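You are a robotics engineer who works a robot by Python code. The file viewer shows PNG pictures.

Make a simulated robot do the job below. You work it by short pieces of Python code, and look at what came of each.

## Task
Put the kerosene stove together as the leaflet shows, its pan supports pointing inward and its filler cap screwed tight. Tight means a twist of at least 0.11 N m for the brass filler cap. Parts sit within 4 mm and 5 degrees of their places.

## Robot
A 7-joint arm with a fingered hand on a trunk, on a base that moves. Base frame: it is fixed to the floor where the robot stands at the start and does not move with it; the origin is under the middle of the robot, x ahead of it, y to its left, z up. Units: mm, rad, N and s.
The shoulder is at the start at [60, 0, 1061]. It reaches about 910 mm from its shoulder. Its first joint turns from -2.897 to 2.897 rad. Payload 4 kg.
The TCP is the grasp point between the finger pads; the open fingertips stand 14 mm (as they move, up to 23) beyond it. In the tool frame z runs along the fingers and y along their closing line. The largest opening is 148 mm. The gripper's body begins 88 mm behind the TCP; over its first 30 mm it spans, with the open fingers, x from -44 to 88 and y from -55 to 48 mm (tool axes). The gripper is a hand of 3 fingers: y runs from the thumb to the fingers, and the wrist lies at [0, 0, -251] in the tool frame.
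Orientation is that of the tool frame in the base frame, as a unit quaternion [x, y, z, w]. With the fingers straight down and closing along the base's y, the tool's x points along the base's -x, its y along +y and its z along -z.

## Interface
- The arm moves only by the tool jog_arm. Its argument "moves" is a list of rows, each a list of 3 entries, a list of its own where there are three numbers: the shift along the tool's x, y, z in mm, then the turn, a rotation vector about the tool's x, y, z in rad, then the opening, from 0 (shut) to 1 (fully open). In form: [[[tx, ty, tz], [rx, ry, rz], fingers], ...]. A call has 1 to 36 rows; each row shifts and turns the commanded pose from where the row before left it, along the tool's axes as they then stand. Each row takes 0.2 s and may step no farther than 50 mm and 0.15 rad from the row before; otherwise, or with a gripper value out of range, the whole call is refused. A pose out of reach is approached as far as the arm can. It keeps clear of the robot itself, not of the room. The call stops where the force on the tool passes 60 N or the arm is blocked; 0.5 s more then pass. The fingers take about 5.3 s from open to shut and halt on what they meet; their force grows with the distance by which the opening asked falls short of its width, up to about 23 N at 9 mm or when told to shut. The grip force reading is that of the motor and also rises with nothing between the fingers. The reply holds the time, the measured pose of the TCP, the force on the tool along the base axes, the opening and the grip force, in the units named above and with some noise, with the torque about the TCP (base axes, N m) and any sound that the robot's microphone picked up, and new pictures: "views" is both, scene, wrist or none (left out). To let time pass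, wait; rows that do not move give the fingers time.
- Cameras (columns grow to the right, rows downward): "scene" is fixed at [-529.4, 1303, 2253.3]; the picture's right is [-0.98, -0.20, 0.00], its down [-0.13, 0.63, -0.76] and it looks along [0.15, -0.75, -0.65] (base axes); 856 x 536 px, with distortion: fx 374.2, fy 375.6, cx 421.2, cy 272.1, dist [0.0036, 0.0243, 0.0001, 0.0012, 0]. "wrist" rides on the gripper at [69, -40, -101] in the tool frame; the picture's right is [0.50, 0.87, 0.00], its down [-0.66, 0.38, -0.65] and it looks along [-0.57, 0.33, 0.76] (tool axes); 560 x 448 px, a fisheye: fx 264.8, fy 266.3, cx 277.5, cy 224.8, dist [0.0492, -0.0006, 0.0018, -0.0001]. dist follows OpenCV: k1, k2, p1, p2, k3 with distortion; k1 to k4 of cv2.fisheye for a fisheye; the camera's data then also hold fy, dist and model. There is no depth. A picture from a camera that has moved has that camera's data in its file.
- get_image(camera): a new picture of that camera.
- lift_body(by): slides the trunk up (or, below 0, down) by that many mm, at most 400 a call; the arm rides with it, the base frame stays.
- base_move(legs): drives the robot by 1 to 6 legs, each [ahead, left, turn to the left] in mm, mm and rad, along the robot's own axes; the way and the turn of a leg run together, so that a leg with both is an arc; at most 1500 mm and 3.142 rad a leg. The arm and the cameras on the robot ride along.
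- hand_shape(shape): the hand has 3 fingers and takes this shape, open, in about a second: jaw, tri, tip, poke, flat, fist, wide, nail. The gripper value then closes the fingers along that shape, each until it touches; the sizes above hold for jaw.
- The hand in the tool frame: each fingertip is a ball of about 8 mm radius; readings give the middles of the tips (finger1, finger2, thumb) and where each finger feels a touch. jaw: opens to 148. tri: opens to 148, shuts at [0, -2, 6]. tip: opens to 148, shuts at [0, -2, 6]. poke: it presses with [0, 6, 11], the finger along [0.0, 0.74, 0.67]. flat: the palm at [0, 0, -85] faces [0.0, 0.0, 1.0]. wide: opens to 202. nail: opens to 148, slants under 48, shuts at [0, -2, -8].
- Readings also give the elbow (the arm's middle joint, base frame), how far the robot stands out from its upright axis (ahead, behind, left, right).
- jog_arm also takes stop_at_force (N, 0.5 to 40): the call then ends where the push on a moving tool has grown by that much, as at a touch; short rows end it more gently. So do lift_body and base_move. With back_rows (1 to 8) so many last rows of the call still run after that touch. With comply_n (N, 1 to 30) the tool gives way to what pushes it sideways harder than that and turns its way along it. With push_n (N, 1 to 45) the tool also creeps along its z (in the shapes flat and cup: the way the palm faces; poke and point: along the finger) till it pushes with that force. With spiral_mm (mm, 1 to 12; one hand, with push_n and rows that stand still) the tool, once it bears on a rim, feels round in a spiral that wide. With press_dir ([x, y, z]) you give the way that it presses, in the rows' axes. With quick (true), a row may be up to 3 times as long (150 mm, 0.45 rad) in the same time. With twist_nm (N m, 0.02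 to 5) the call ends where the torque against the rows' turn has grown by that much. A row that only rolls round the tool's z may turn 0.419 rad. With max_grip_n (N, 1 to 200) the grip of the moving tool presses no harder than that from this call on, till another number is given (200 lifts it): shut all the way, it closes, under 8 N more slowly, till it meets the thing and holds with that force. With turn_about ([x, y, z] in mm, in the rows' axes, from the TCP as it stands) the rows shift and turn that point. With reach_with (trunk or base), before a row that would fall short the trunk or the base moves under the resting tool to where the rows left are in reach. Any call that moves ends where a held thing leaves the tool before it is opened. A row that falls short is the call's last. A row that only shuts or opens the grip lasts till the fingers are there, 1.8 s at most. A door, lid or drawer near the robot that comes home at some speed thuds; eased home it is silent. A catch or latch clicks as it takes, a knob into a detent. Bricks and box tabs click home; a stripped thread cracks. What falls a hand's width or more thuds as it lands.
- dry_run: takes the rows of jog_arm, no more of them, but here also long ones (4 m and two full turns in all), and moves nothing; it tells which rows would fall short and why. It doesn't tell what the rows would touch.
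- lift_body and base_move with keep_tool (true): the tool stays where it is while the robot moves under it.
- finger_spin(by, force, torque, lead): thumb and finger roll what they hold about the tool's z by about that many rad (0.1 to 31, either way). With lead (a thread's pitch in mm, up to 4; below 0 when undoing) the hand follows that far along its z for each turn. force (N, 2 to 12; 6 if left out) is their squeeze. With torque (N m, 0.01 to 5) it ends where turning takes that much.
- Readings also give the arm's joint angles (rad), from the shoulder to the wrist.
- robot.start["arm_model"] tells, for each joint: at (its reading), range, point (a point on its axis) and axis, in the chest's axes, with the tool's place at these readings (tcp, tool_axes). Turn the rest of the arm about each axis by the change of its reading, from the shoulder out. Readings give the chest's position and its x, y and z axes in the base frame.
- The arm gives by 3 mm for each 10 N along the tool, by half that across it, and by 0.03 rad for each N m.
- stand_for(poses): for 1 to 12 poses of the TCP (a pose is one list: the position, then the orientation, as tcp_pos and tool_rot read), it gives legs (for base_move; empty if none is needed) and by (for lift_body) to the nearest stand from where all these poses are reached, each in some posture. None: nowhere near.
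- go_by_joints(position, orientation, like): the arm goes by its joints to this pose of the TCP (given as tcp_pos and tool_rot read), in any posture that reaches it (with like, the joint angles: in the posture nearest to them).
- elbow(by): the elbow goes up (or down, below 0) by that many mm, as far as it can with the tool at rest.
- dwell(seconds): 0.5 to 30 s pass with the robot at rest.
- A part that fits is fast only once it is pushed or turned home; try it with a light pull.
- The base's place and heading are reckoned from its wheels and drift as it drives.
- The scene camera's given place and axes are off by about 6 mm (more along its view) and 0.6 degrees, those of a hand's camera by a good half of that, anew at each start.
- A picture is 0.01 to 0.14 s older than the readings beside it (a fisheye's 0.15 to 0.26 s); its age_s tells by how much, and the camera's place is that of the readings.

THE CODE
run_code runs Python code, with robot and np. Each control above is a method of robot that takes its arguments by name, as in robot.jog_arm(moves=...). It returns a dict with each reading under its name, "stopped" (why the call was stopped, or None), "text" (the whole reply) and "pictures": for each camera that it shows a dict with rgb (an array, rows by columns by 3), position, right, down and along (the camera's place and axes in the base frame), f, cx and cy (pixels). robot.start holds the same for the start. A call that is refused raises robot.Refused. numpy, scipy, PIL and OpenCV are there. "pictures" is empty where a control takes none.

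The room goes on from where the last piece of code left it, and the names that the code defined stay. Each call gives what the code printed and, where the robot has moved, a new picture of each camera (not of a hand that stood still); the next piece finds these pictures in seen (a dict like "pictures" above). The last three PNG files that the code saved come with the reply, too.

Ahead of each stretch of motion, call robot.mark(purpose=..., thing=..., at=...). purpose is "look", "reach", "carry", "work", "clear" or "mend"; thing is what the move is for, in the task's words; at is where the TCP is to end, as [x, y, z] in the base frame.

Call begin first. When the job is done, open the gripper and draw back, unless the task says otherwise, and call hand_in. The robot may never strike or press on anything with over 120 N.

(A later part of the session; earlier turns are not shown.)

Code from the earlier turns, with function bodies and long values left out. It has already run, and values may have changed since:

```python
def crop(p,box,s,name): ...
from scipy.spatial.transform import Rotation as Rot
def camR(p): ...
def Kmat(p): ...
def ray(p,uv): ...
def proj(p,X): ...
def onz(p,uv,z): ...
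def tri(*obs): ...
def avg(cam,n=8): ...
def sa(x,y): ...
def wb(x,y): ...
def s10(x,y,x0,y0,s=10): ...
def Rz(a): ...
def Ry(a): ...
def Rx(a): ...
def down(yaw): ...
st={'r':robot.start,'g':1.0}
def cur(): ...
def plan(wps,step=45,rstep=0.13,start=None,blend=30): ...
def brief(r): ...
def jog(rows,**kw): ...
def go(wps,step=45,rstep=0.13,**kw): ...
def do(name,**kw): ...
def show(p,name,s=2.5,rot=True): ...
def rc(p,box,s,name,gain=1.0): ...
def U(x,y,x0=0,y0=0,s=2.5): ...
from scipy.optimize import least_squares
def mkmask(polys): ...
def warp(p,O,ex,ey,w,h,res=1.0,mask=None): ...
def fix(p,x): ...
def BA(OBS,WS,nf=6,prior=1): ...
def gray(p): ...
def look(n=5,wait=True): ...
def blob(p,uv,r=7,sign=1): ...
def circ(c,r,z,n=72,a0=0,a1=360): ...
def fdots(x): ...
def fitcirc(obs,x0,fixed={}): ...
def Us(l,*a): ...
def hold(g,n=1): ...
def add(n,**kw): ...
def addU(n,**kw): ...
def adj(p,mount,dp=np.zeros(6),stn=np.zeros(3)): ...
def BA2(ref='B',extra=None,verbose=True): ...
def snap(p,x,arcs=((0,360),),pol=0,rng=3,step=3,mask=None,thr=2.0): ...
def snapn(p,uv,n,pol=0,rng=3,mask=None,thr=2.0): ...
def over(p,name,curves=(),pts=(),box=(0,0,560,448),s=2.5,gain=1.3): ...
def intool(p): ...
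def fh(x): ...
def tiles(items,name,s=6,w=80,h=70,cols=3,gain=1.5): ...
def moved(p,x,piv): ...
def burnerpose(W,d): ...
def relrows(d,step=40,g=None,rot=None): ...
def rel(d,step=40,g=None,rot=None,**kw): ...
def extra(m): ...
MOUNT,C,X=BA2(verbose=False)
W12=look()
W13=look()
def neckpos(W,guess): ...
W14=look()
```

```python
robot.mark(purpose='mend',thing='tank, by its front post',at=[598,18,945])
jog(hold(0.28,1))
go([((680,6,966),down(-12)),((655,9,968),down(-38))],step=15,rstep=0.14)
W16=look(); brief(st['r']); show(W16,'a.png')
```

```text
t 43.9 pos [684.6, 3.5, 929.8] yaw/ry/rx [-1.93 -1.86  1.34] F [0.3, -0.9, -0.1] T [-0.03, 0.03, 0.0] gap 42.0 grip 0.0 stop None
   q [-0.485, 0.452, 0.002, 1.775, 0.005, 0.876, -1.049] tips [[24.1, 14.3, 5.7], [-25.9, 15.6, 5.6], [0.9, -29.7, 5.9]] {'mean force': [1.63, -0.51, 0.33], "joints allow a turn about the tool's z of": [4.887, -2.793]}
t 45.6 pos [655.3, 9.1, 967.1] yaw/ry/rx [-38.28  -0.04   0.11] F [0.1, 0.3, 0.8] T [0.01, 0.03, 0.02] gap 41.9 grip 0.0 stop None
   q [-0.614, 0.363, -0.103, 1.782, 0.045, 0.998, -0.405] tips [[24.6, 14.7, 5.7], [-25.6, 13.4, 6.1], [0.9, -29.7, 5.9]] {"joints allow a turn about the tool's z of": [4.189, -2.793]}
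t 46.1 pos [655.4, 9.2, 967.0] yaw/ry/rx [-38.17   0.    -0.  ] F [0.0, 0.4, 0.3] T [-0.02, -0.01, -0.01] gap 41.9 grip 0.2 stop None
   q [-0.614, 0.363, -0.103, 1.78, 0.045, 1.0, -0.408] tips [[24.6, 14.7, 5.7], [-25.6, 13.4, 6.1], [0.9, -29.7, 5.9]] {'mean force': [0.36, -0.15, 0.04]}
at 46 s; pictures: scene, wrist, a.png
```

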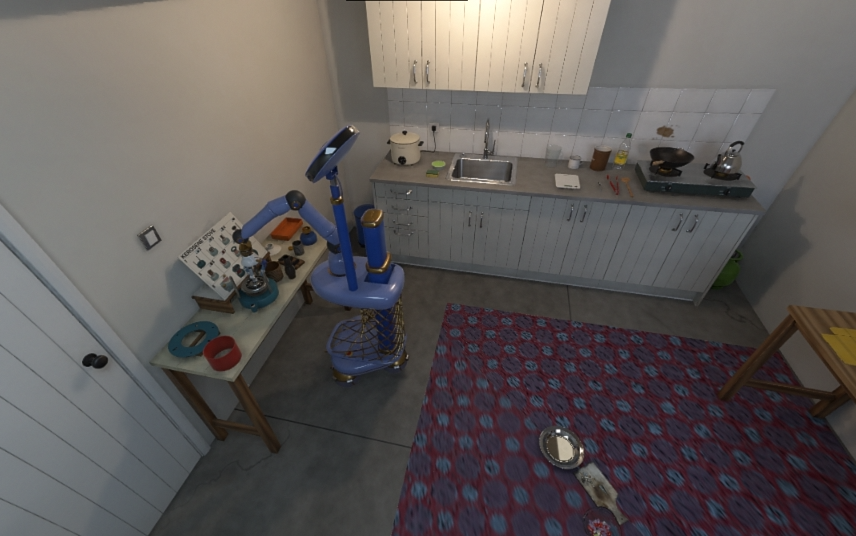

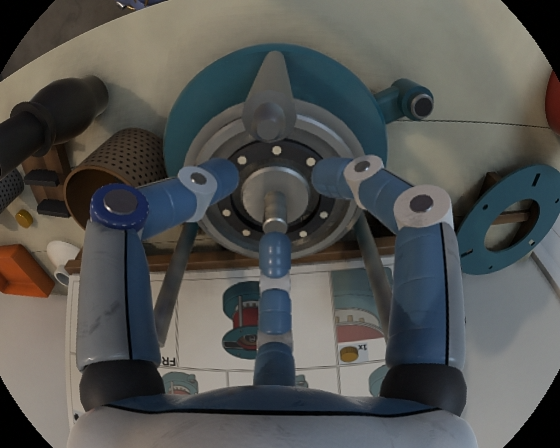

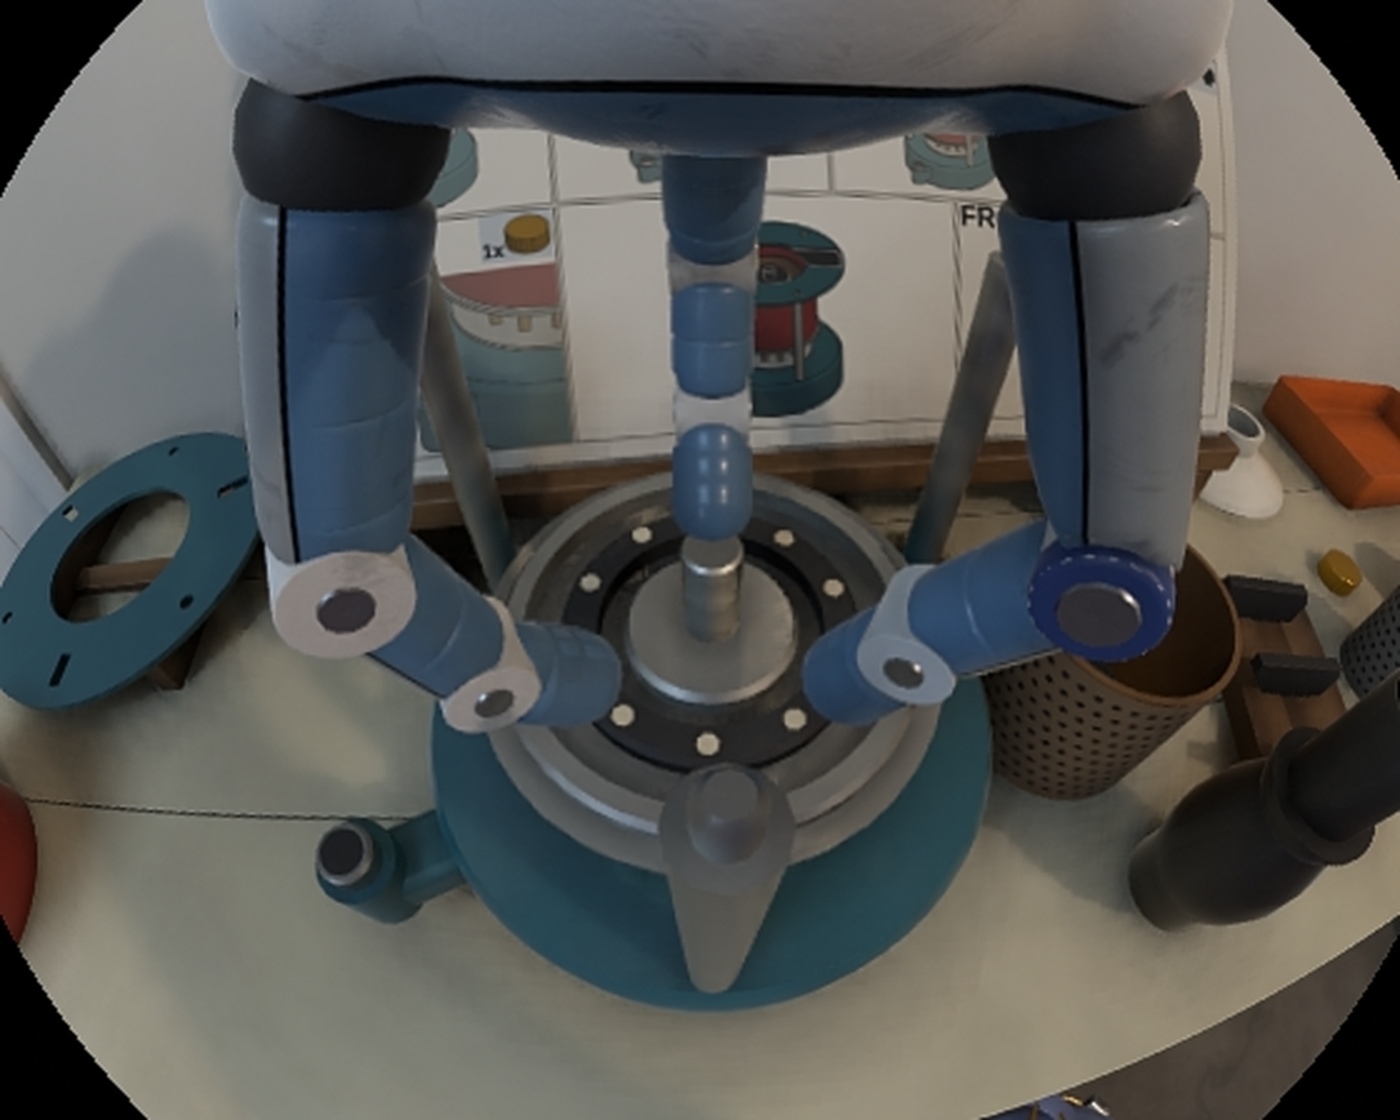

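```python
go([((625,14,958),),((597,18.3,942),)],step=16)
jog(hold(0,2))
r=rel((-28,4,1.5),4,stop_at_force=22); W17=look(); brief(st['r']); show(W17,'a.png')
```

```text
t 47.5 pos [596.4, 18.9, 943.1] yaw/ry/rx [-38.07  -0.11  -0.04] F [-0.1, 0.4, 0.0] T [0.01, 0.04, 0.01] gap 41.9 grip 0.1 stop None
   q [-0.689, 0.286, -0.073, 1.986, 0.028, 0.869, -0.3] tips [[24.6, 14.7, 5.7], [-25.6, 13.4, 6.1], [0.9, -29.7, 5.9]] {"joints allow a turn about the tool's z of": [4.189, -3.665]}
t 49.8 pos [596.1, 18.9, 942.8] yaw/ry/rx [-38.17   0.22   0.07] F [-1.9, 1.1, 0.9] T [0.01, -0.01, 0.02] gap 8.8 grip 15.9 stop None
   q [-0.688, 0.286, -0.073, 1.986, 0.028, 0.869, -0.302] tips [[7.2, 4.3, 6.2], [-14.4, 8.8, 4.9], [0.1, -10.8, 4.1]] {'mean force': [-0.38, 0.22, -0.03], 'touch': [[2.0, 1.7, 5.4], [-10.8, 5.5, 5.1], [-1.8, -4.5, 5.1]], "joints allow a turn about the tool's z of": [4.189, -3.665]}
t 51.9 pos [573.6, 22.3, 943.1] yaw/ry/rx [-38.17  -0.4    0.1 ] F [11.2, -0.4, -2.2] T [0.04, -0.09, 0.0] gap 9.4 grip 23.1 stop None
   q [-0.724, 0.236, -0.059, 2.054, 0.016, 0.845, -0.244] tips [[1.2, 3.3, 2.4], [-17.7, 9.7, 8.1], [0.4, -6.2, 2.5]] {'touch': [None, [-14.6, 6.5, 5.8], None], "joints allow a turn about the tool's z of": [4.189, -2.967]}
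t 52.4 pos [573.6, 22.3, 943.1] yaw/ry/rx [-38.17  -0.29   0.14] F [10.2, -1.1, -2.0] T [0.01, -0.11, 0.02] gap 9.4 grip 23.2 stop None
   q [-0.724, 0.237, -0.059, 2.054, 0.016, 0.845, -0.244] tips [[1.2, 3.3, 2.4], [-17.7, 9.7, 8.1], [0.4, -6.2, 2.5]] {'mean force': [10.55, -0.25, -2.1], 'touch': [None, [-15.6, 7.2, 5.5], None]}
at 52 s; pictures: scene, wrist, a.png
```

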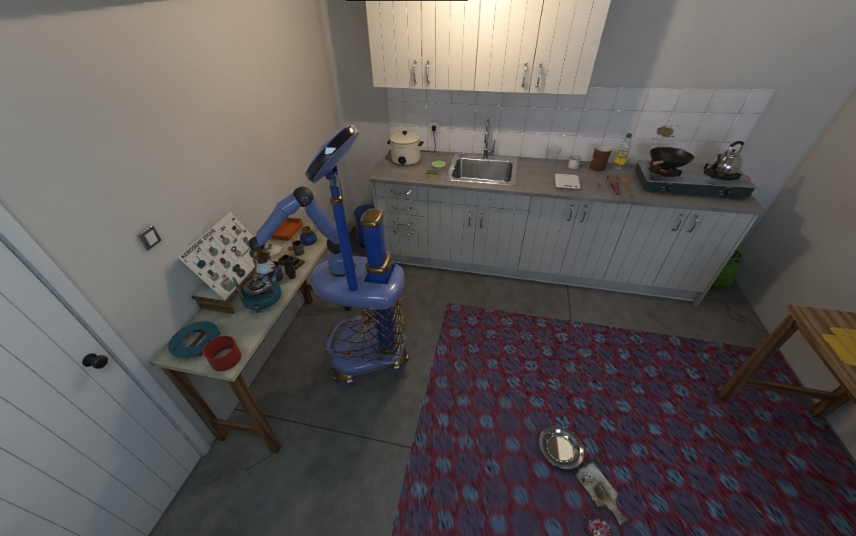

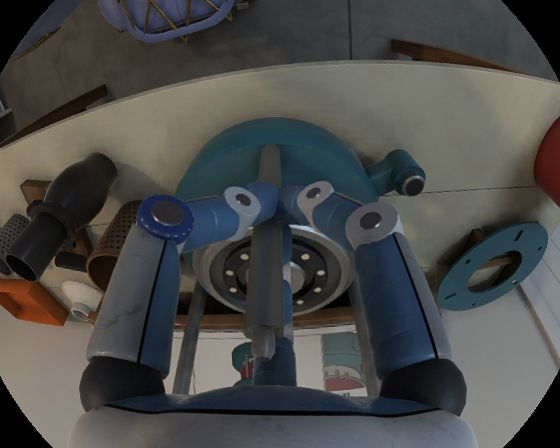

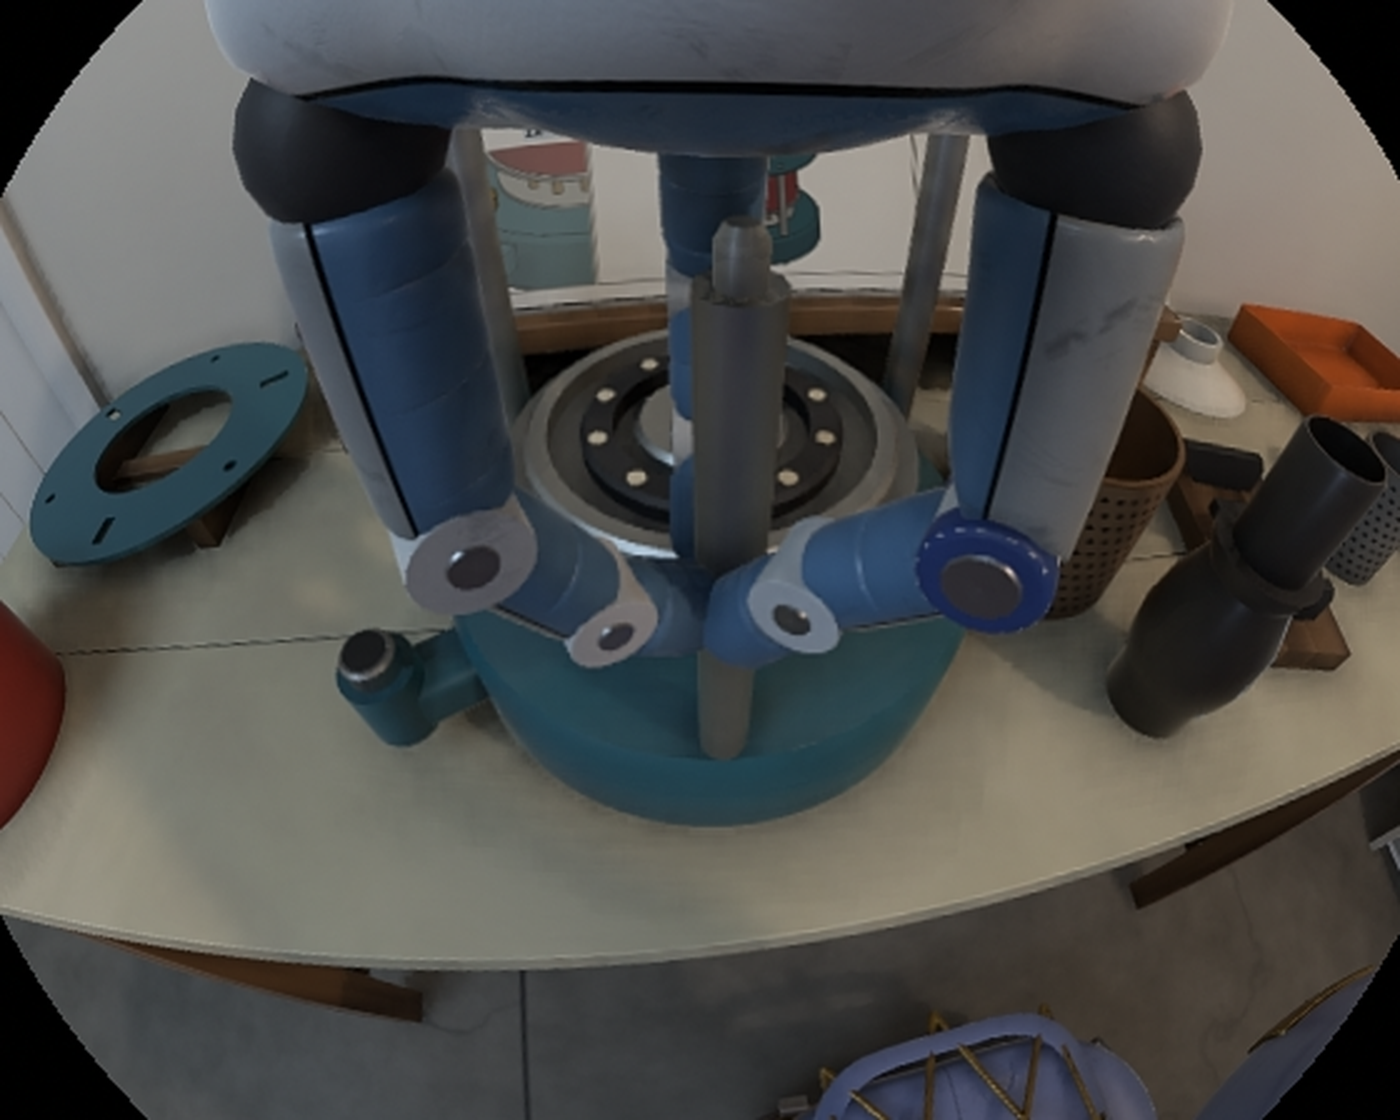

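```python
print(onz(fix(W17,MOUNT),U(364,653),869.2))
r=rel((-15,2,0),4,stop_at_force=14)
robot.mark(purpose='clear',thing='tank',at=[600,10,1065])
jog(hold(0.4,1))
p,R=cur()
go([((p[0]+6,p[1],1035),None,0.55),((610,-5,1070),down(-40),0.6)],step=35)
W18=look(); brief(st['r']); show(W18,'a.png')
```

```text
[617.91  131.694 869.2  ]
t 54.3 pos [553.3, 28.1, 943.5] yaw/ry/rx [-37.92  -0.29   0.14] F [0.9, 3.2, 0.8] T [0.02, 0.0, 0.06] gap 0.3 grip 9.7 stop stopped in row 4: the held thing left the tool; the commanded pose is now the measured one
   q [-0.749, 0.211, -0.044, 2.086, 0.012, 0.84, -0.208] tips [[6.0, 5.1, 6.7], [-7.1, 9.1, 7.1], [0.4, -7.2, 7.4]] {'touch': [None, [-12.4, 7.7, 1.8], None], "joints allow a turn about the tool's z of": [4.189, -2.967], 'stopped in row 4': 'the held thing left the tool; the commanded pose is now the measured one'}
t 55.8 pos [555.6, 27.8, 943.4] yaw/ry/rx [-37.92  -0.07   0.22] F [-1.2, 0.1, -0.8] T [0.0, -0.01, 0.01] gap 59.7 grip 0.0 stop None
   q [-0.749, 0.211, -0.044, 2.087, 0.012, 0.84, -0.208] tips [[31.5, 19.2, 6.5], [-32.8, 19.1, 5.9], [-0.4, -37.9, 6.4]] {'mean force': [0.35, 1.41, -0.14], "joints allow a turn about the tool's z of": [4.189, -2.967]}
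t 57.2 pos [609.1, -6.3, 1071.6] yaw/ry/rx [-40.13   0.03   0.25] F [-0.6, 0.4, -0.6] T [0.02, 0.04, 0.0] gap 88.2 grip 0.1 stop None
   q [-0.639, 0.127, -0.099, 1.766, 0.017, 1.248, -0.332] tips [[45.2, 26.2, 5.7], [-45.6, 26.6, 6.1], [-0.1, -52.3, 5.3]] {"joints allow a turn about the tool's z of": [3.316, -2.618]}
t 57.7 pos [609.1, -6.3, 1071.2] yaw/ry/rx [-40.13  -0.08   0.22] F [1.0, 0.2, -0.1] T [0.0, -0.01, -0.02] gap 88.2 grip 0.0 stop None
   q [-0.641, 0.127, -0.098, 1.768, 0.016, 1.246, -0.33] tips [[45.2, 26.2, 5.7], [-45.6, 26.6, 6.1], [-0.1, -52.3, 5.3]] {'mean force': [-0.29, 0.15, 0.01]}
at 58 s; pictures: scene, wrist, a.png
```

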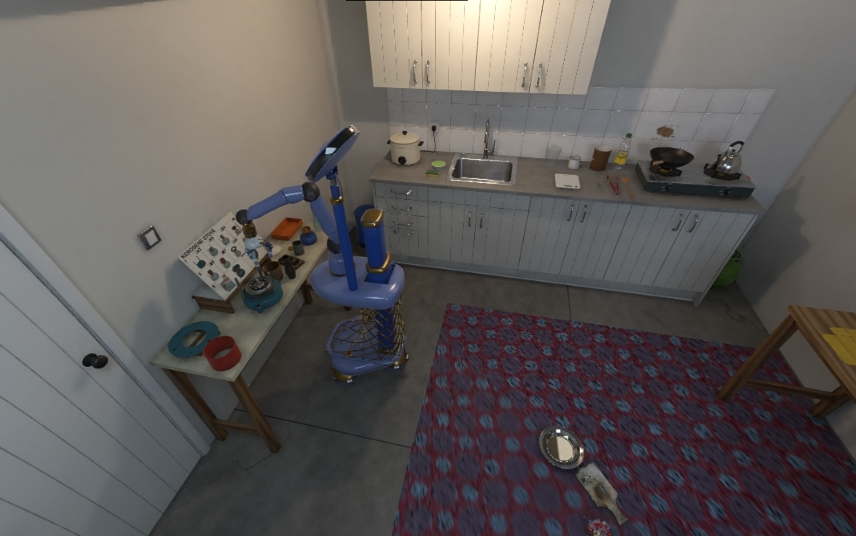

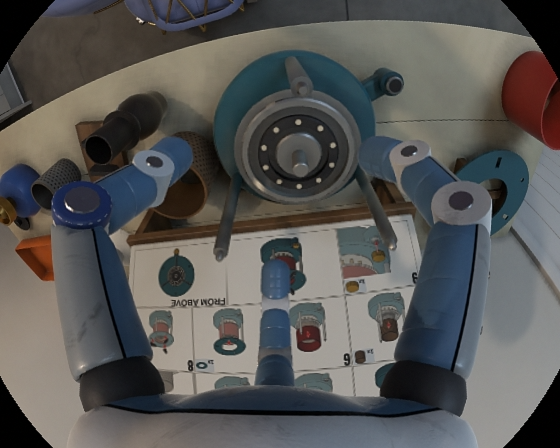

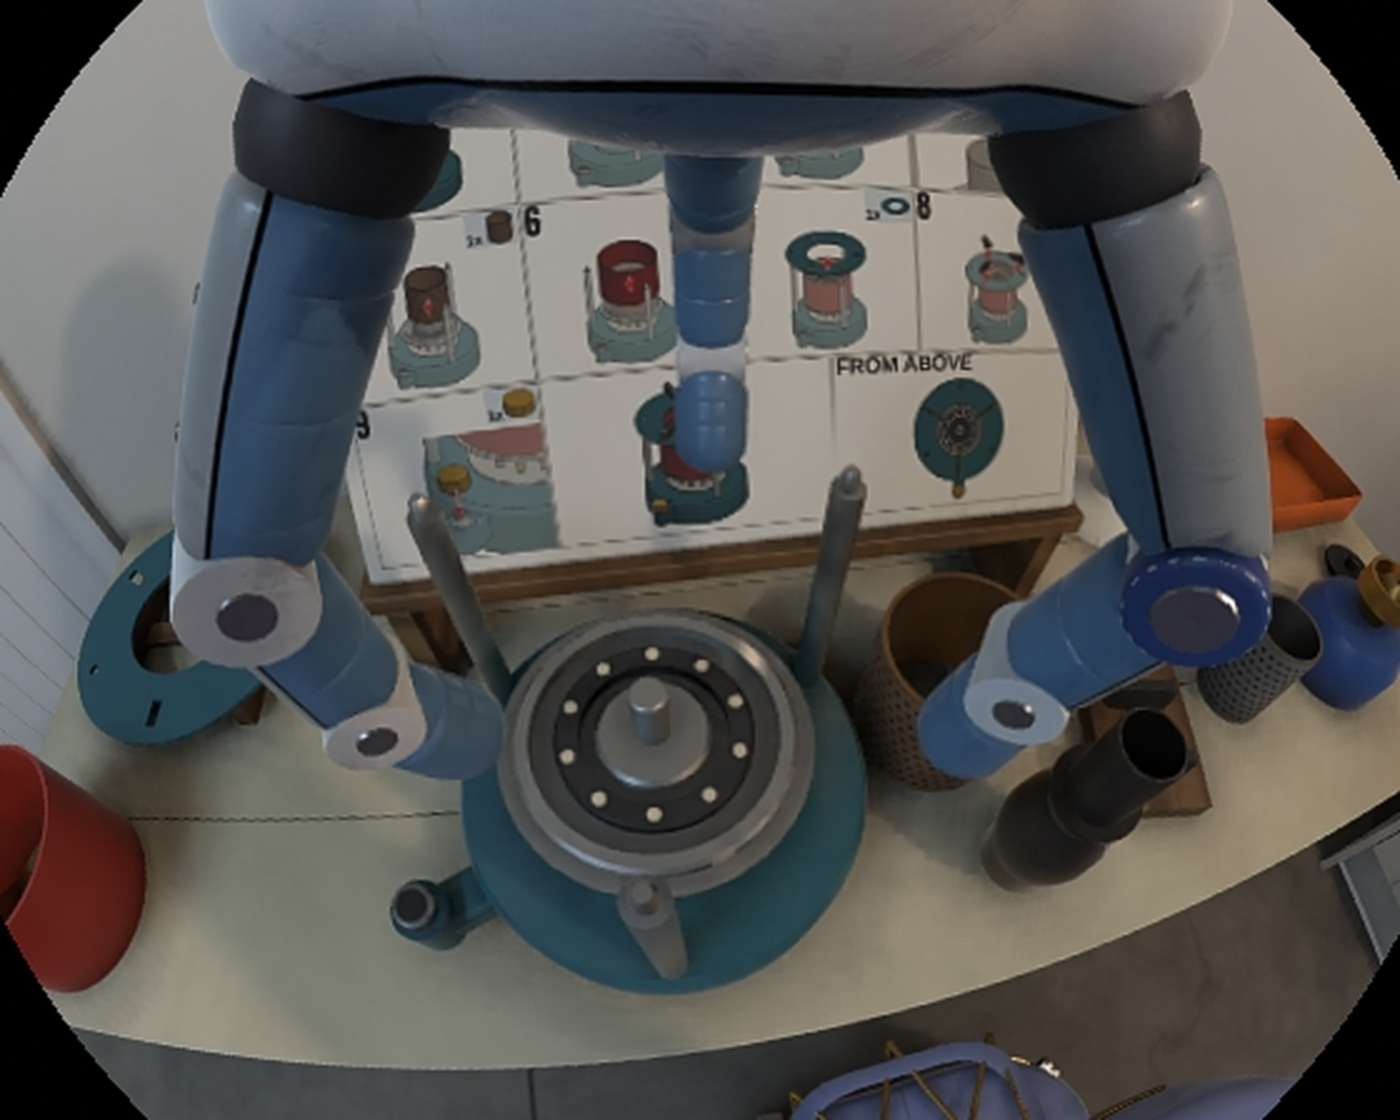

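```python
def fitdots(q,uvs,x0):
    def f(x):
        R=Rot.from_rotvec([x[3],x[4],0]).as_matrix(); a=x[5]-np.arange(10)*np.pi/5; P=np.c_[39.4*np.cos(a),39.4*np.sin(a),0*a]@R.T+x[:3]
        return np.concatenate([proj(q,P[i])[0]-d for i,d in enumerate(uvs) if d is not None])
    s=least_squares(f,list(x0)+[0,0,0]); return s.x[:3].round(2),np.degrees(s.x[3:]).round(1),np.sqrt(np.mean(s.fun**2)).round(2)
q=fix(W18,MOUNT)
D18=[blob(W18,U(*v),6) for v in[(652,653),(702,665),(735,701),(739,750),(709,794),(654,814),(598,798),(567,757),(570,707),(603,668)]]
print(fitdots(q,D18,[665,10,898]))
PP=onz(q,Us([(645,891),(852,470),(417,498)]),1009.3); print(PP,PP.mean(0),onz(q,U(411,908),869.2))
q17=fix(W17,MOUNT)
print('inner',fitcirc([(C['W1'],Us([(965,305),(1075,229),(1240,390),(1140,482),(1020,428),(1190,282)],330,320,9)),(q,Us([(1322,645),(1280,597),(1305,669)]))],[640,-410,880,32]))
print('lid',tri((C['W0'],U(478,648,480,160,9)),(q,U(1345,566))))
print('outer',fitcirc([(C['W9'],Us([(989,1010),(1207,1020),(1100,891)])),(C['W8'],Us([(1212,775),(1270,713),(1331,810),(1285,853)])),(C['W1'],Us([(693,810),(765,758),(840,818)]))],[690,-170,885,50]))
```

```text
(array([663.83,   9.47, 905.87]), array([ 0.1,  0.4, -7. ]), np.float64(0.06))
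[[ 570.128   16.86  1009.3  ]
 [ 702.006  -76.476 1009.3  ]
 [ 717.267   85.285 1009.3  ]] [ 663.134    8.556 1009.3  ] [604.372 133.495 869.2  ]
inner (array([ 647.6 , -408.38,  885.12,   28.46]), 1.54)
lid (array([ 718.7, -669.6,  805.2]), [array([ 0.1, -0.1]), array([-0.1,  0.2])])
outer (array([ 689.42, -162.02,  889.01,   48.34]), 0.87)
at 58 s; pictures: none, as the robot has not moved
```

```python
robot.mark(purpose='reach',thing='inner perforated sleeve',at=[648,-408,874])
go([((632,-270,1045),down(-37)),((645,-406,945),down(-35),0.6)],step=45)
W19=look(); brief(st['r']); show(W19,'a.png')
```

```text
t 60.2 pos [644.3, -408.2, 946.0] yaw/ry/rx [-35.28   0.1   -0.33] F [-0.4, -0.1, 1.2] T [0.01, 0.0, -0.05] gap 88.2 grip 0.1 stop None
   q [0.04, 0.365, -0.52, 1.911, 0.216, 0.92, -1.616] tips [[45.2, 26.2, 5.7], [-45.6, 26.6, 6.1], [-0.1, -52.3, 5.3]] {"joints allow a turn about the tool's z of": [5.411, -1.571]}
t 60.7 pos [644.3, -408.3, 945.8] yaw/ry/rx [-35.27   0.14  -0.44] F [-1.1, -0.7, 0.1] T [0.02, 0.0, -0.03] gap 88.2 grip 0.0 stop None
   q [0.04, 0.363, -0.52, 1.913, 0.215, 0.918, -1.616] tips [[45.2, 26.2, 5.7], [-45.6, 26.6, 6.1], [-0.1, -52.3, 5.3]] {'mean force': [-0.44, -0.02, -0.23]}
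at 61 s; pictures: scene, wrist, a.png
```

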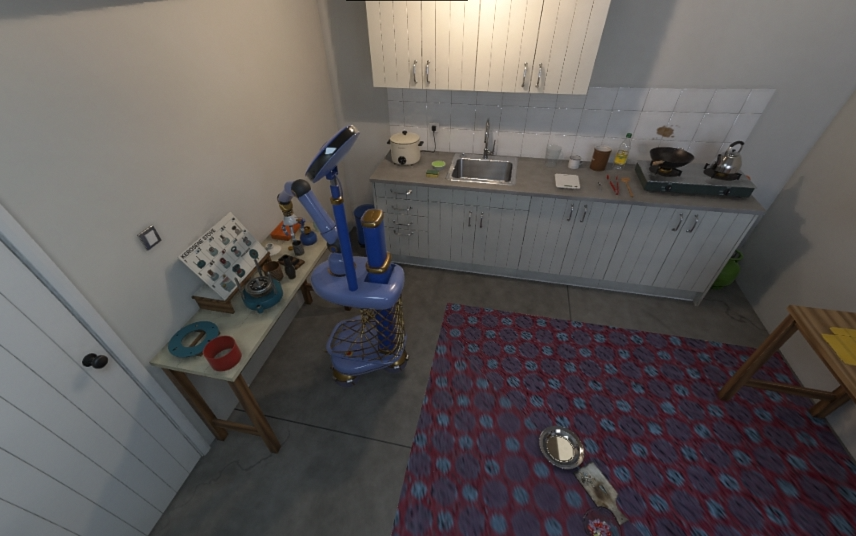

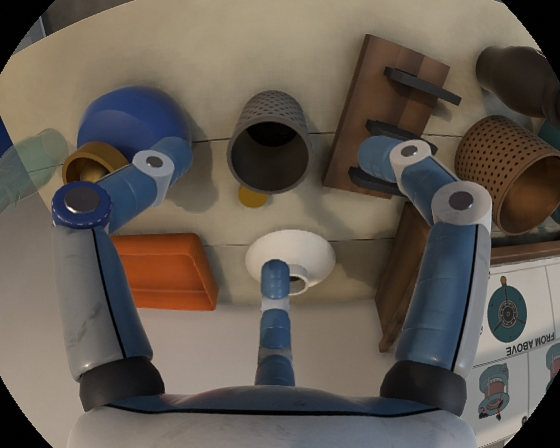

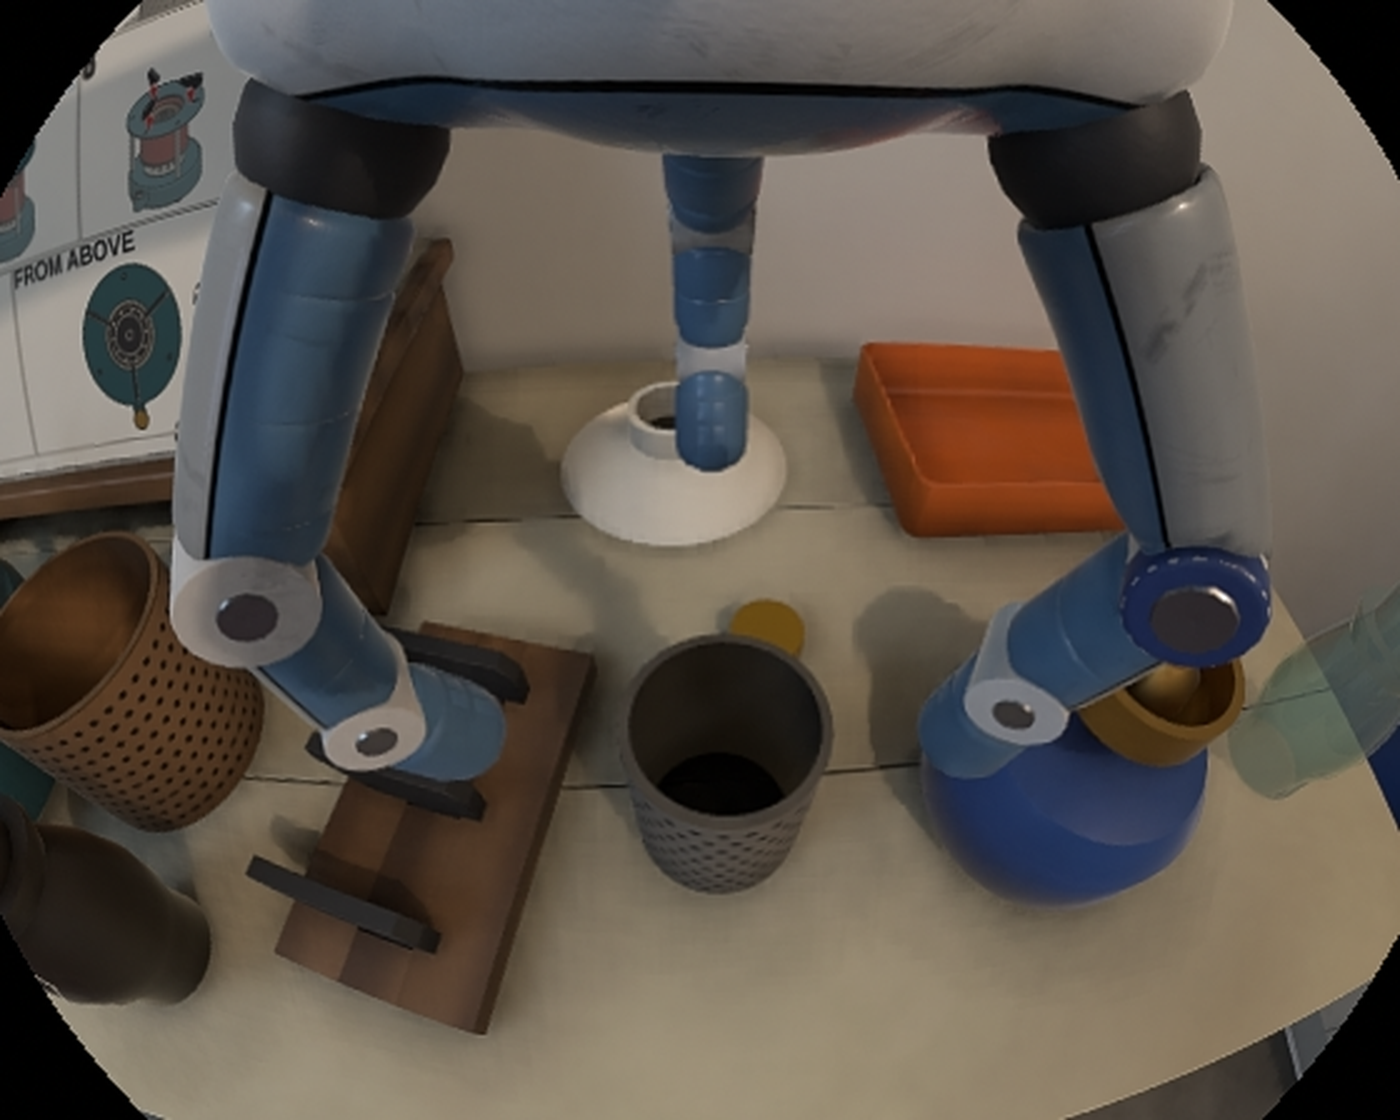

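```python
q19=fix(W19,MOUNT); q18=fix(W18,MOUNT)
c,e=fitcirc([(q19,Us([(620,730),(832,730),(726,635),(726,826)])),(C['W1'],Us([(965,305),(1075,229),(1240,390),(1140,482),(1020,428),(1190,282)],330,320,9))],[648,-408,885,30]); print(c,e)
ci=c.copy(); ci[3]-=2.5
ci,e=fitcirc([(k,snap(k,ci,pol=1,rng=2.5)) for k in(q19,C['W1'])],ci); print(ci,e)
print('bottom',fitcirc([(q19,snap(q19,[c[0],c[1],801,c[3]],arcs=[(110,240)],pol=1))],[c[0],c[1],801,c[3]],{2:801}))
over(q19,'a.png',[circ(c,c[3],c[2]),circ(ci,ci[3],ci[2]),circ(c,c[3],801)],box=(220,230,360,370),s=7,gain=1.8)
```

```text
[ 648.28 -412.28  882.17   29.12] 0.73
[ 648.36 -412.    882.42   26.54] 0.69
bottom (array([ 648.69, -412.15,  801.  ,   30.05]), 0.12)
at 61 s; pictures: a.png
```

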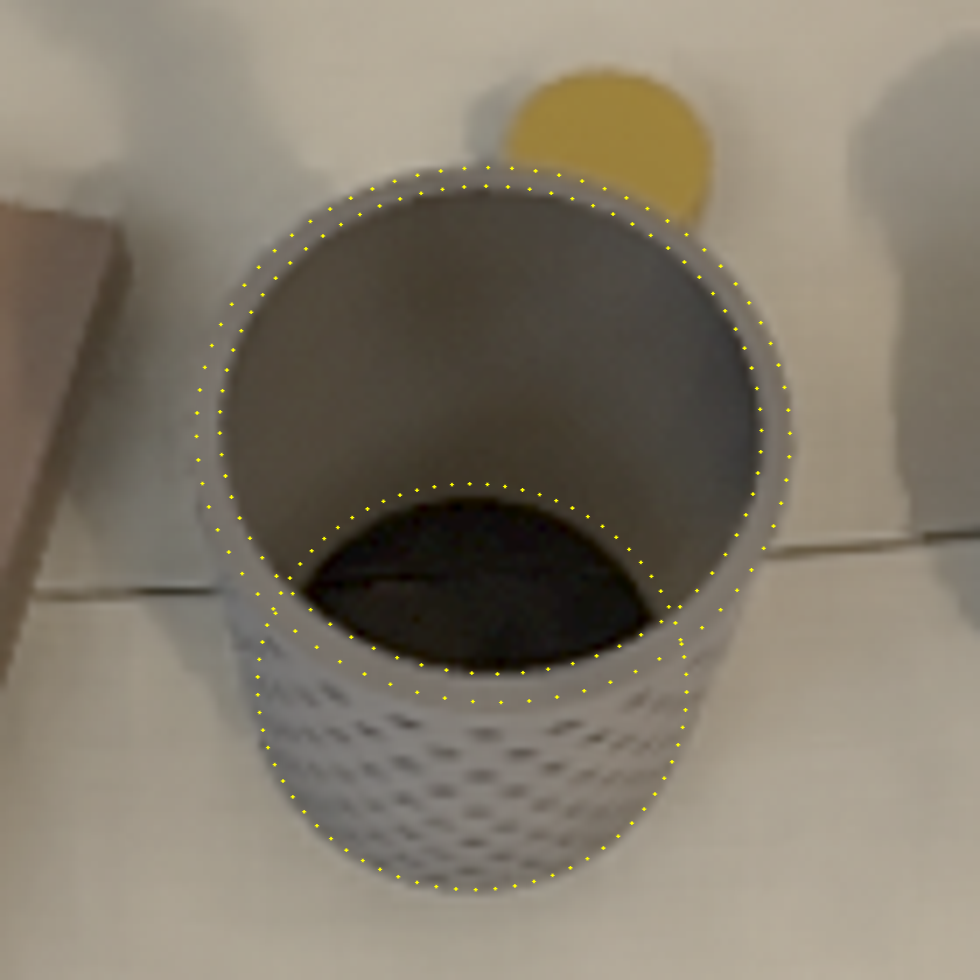

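```python
jog(plan([((648,-412,915),down(-35)),((648,-412,872),down(-35),0.52)],step=18)+hold(0,2),max_grip_n=14)
W20=look(); brief(st['r'])
```

```text
t 63.8 pos [649.0, -409.9, 872.6] yaw/ry/rx [-34.8   -0.18   0.18] F [0.9, -0.1, 0.1] T [-0.03, 0.0, -0.01] gap 55.0 grip 14.3 stop None
   q [0.12, 0.506, -0.44, 1.962, 0.319, 0.738, -1.71] tips [[26.4, 15.6, 5.4], [-31.9, 18.2, 6.5], [-0.1, -34.0, 5.6]] {'mean force': [0.08, -0.07, 0.27], 'touch': [[21.7, 13.1, 5.1], [-27.6, 16.5, 5.1], [-0.3, -30.3, 6.0]], "joints allow a turn about the tool's z of": [5.411, -2.443]}
t 64.3 pos [649.0, -410.0, 872.7] yaw/ry/rx [-34.8   -0.18   0.18] F [-0.1, -0.8, 0.4] T [-0.01, 0.0, 0.01] gap 55.0 grip 14.0 stop None
   q [0.12, 0.506, -0.44, 1.962, 0.319, 0.738, -1.71] tips [[26.4, 15.6, 5.4], [-31.9, 18.2, 6.5], [-0.1, -34.0, 5.6]] {'mean force': [0.2, -0.31, -0.24], 'touch': [[21.6, 13.1, 5.2], [-28.0, 15.9, 5.0], [-0.1, -30.6, 5.8]]}
at 64 s; pictures: scene, wrist
```

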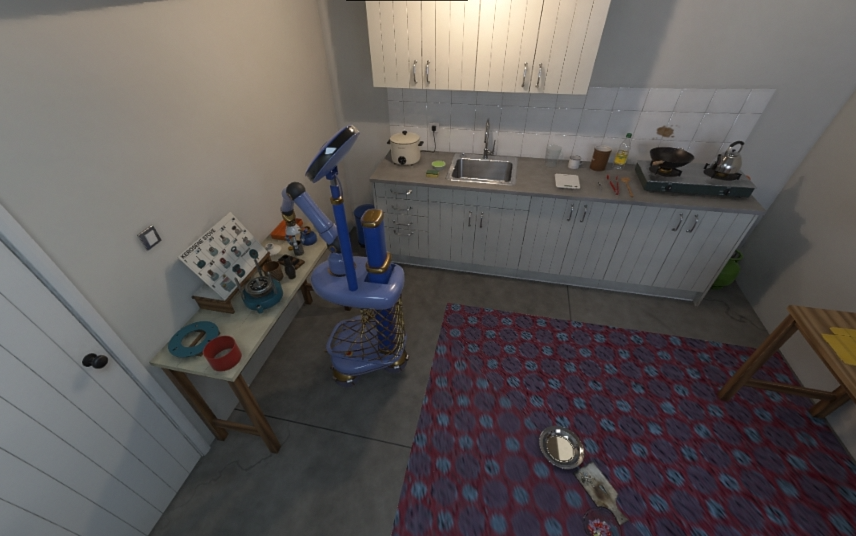

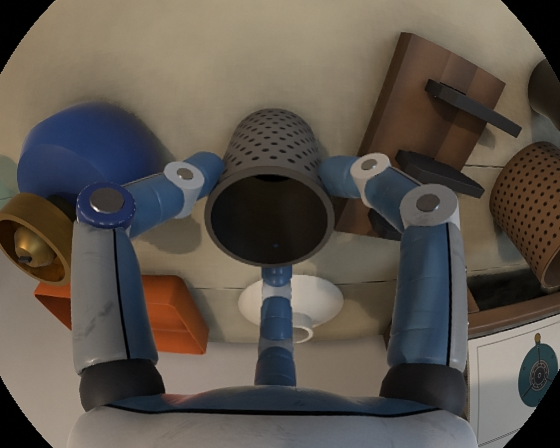

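```python
robot.mark(purpose='carry',thing='inner perforated sleeve',at=[662,11,969])
go([((648,-406,940),),((640,-340,1020),),((632,-230,1070),),((630,-80,1078),),((661,10,1055),),((662,11,1020),down(-35))],step=42)
W21=look(); brief(st['r']); show(W21,'a.png')
```

```text
t 67.6 pos [659.1, 12.2, 1019.4] yaw/ry/rx [-34.8    0.18  -0.18] F [1.0, 0.1, -0.9] T [0.03, 0.0, 0.01] gap 55.0 grip 13.9 stop None
   q [-0.634, 0.323, -0.133, 1.67, 0.044, 1.157, -0.469] tips [[26.4, 15.6, 5.4], [-30.6, 18.4, 5.7], [-0.1, -34.0, 5.6]] {'touch': [[22.0, 14.4, 4.8], [-28.3, 16.1, 4.9], [-0.4, -30.3, 5.8]], "joints allow a turn about the tool's z of": [4.363, -2.618]}
t 68.1 pos [659.6, 11.8, 1019.4] yaw/ry/rx [-34.8    0.07  -0.22] F [0.0, -0.5, -0.4] T [0.0, -0.01, 0.03] gap 55.0 grip 14.4 stop None
   q [-0.634, 0.321, -0.133, 1.67, 0.045, 1.155, -0.471] tips [[26.4, 15.6, 5.4], [-30.6, 18.4, 5.7], [-0.1, -34.0, 5.6]] {'mean force': [-0.01, 0.09, -0.25], 'touch': [[22.2, 13.8, 5.0], [-27.8, 15.9, 4.9], [-0.4, -30.4, 6.3]]}
at 68 s; pictures: scene, wrist, a.png
```

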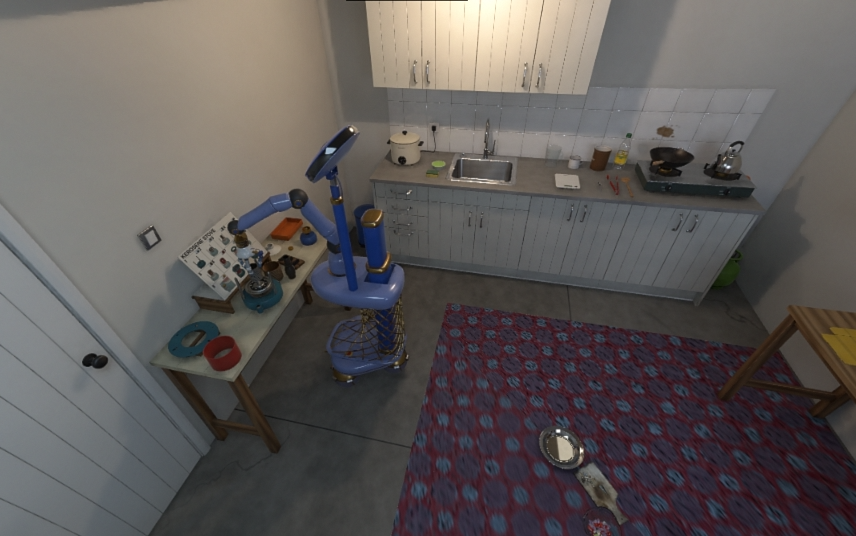

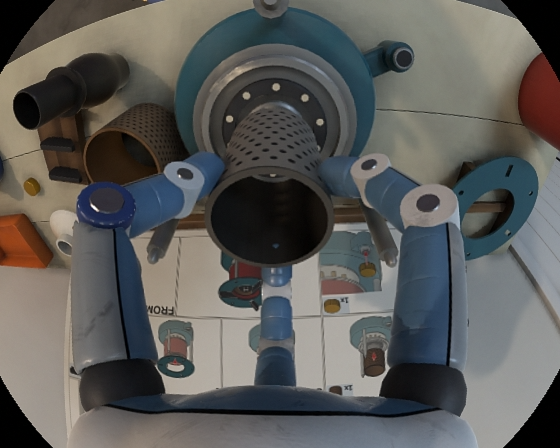

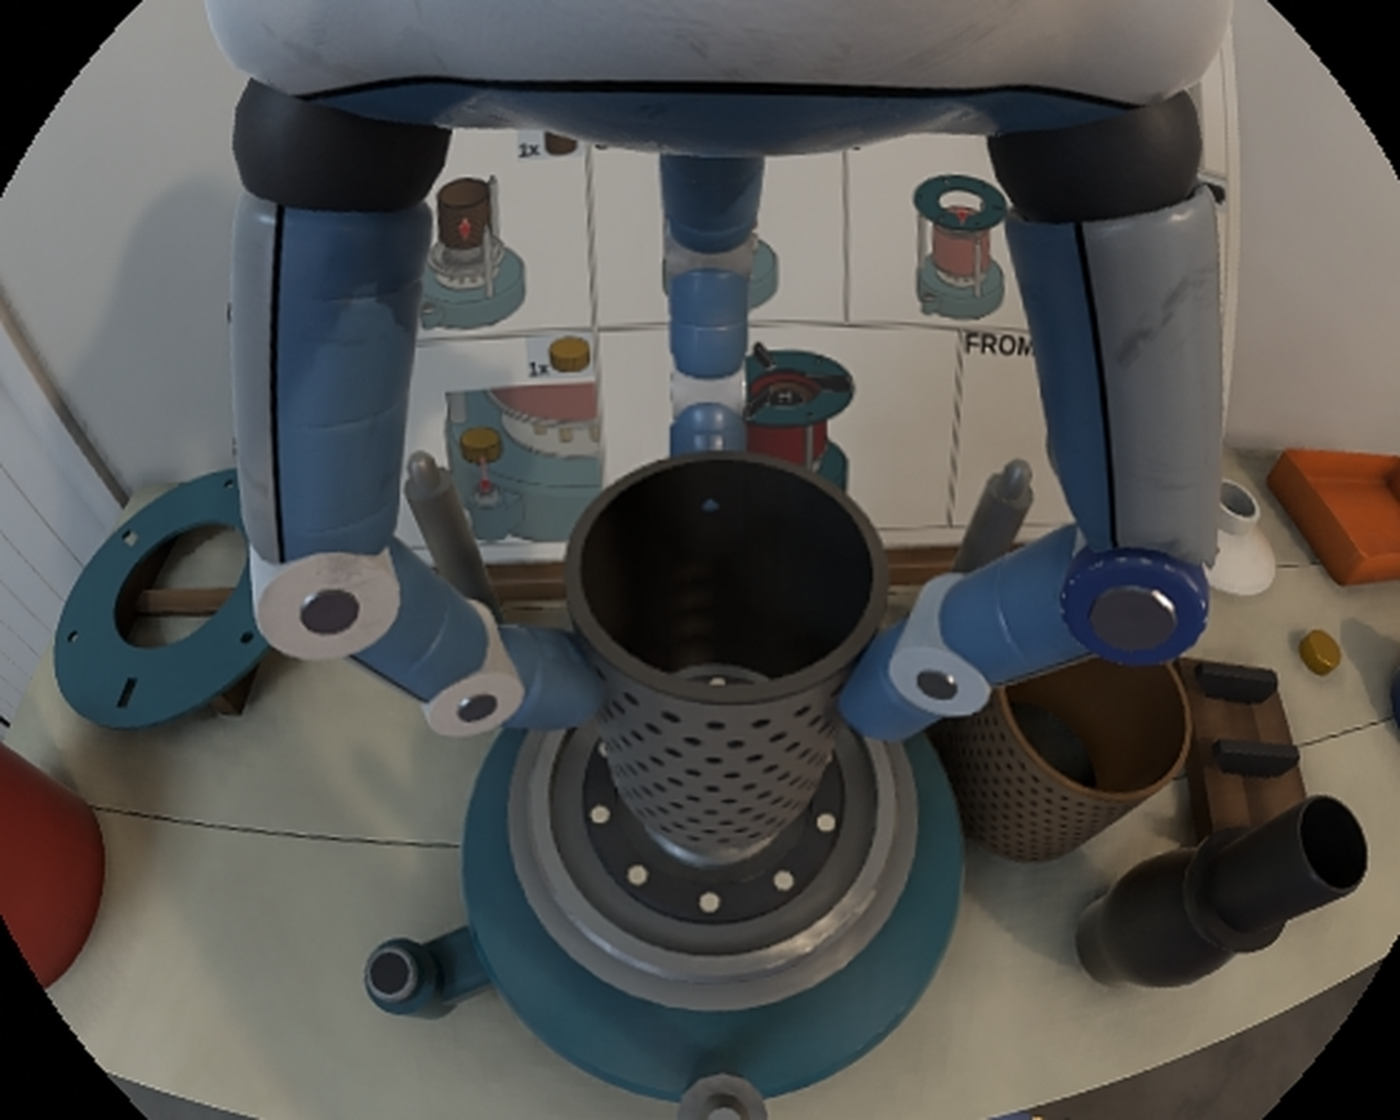

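```python
q=fix(W20,MOUNT); cb=[648.4,-412,801,29.6]
for _ in range(2): cb,e=fitcirc([(q,snap(q,cb,arcs=[(125,225)],pol=1,rng=4))],cb,{2:801,3:29.7})
ct=[648.4,-412,882.4,26.5]
for _ in range(2): ct,e2=fitcirc([(q,snap(q,ct,pol=1,rng=4))],ct,{3:26.55})
print(cb,e,ct,e2)
t,R=W20['tcp']; off=R.T@(cb[:3]-t); print(off)
def burnerxy(W,guess,idx=(3,4,5,6,7)):
    q=fix(W,MOUNT); a=np.radians(-7-36*np.array(idx)); P=np.c_[39.4*np.cos(a),39.4*np.sin(a),0*a]
    D=np.array([blob(W,u,8) for u in proj(q,P+guess)]); Y=onz(q,D,guess[2])-P; return Y.mean(0),Y.std(0)
b,sd=burnerxy(W21,np.array([663.8,9.5,906.])); t,R=cur(); print(b,sd,t+R@off)
d=b-(t+R@off); rel((d[0],d[1],-37),10,stop_at_force=6)
W22=look(); b,sd=burnerxy(W22,b); t,R=cur(); print(b,sd,t+R@off,t)
```

```text
[ 650.3  -409.53  801.     29.7 ] 0.18 [ 647.2  -411.59  886.29   26.55] 1.66
[-0.748  0.811 71.705]
[664.352   9.184 906.   ] [0.052 0.175 0.   ] [660.592  11.765 947.694]
t 69.9 pos [663.7, 8.4, 983.6] yaw/ry/rx [-34.8    0.07  -0.22] F [0.4, 0.2, -0.5] T [0.0, -0.01, 0.02] gap 55.0 grip 14.2 stop None
   q [-0.62, 0.365, -0.127, 1.724, 0.051, 1.059, -0.485] tips [[26.4, 15.6, 5.4], [-31.8, 19.4, 5.7], [-0.1, -34.0, 5.6]] {'touch': [[22.2, 14.0, 5.1], [-27.9, 16.0, 5.0], [0.0, -29.4, 6.4]], "joints allow a turn about the tool's z of": [4.363, -3.491]}
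[665.313  10.828 906.   ] [0.085 0.206 0.   ] [664.792   8.565 911.394] [663.8   8.6 983.1]
at 70 s; pictures: scene, wrist
```

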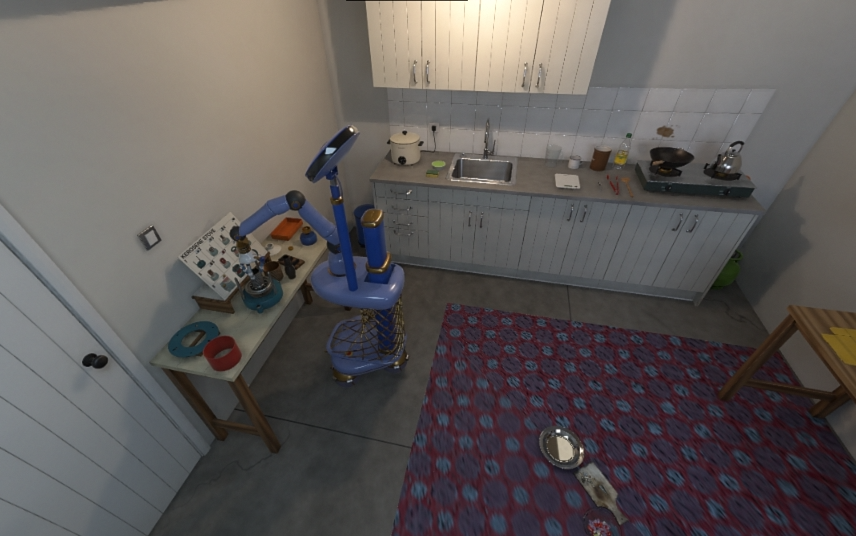

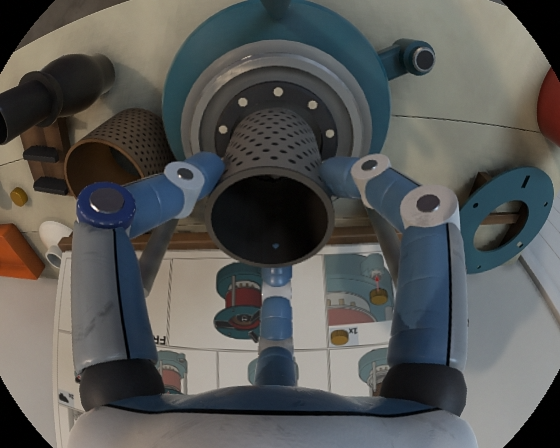

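```python
q=fix(W22,MOUNT); t,R=cur()
ct,e=fitcirc([(q,Us([(565,570),(889,570),(727,451),(727,706)]))],[665,8,993,29.3]); print(ct,e)
cb=np.r_[t+R@off,29.5]
pts=snap(q,cb,arcs=[(125,225)],rng=3); cb,e=fitcirc([(q,pts)],cb,{2:cb[2],3:29.5}); print(cb,e)
over(q,'a.png',[circ(ct,ct[3],ct[2]),circ(cb,cb[3],cb[2]),circ(b,39.4,906)],[pts],box=(200,170,370,380),s=6,gain=1.6)
over(fix(W20,MOUNT),'b.png',[circ([650.3,-409.5],29.7,801)],box=(200,170,370,380),s=6,gain=1.6)
```

```text
[ 658.03    9.18 1000.75   26.88] 0.15
[664.7    9.31 911.39  29.5 ] 1.02
at 70 s; pictures: a.png, b.png
```

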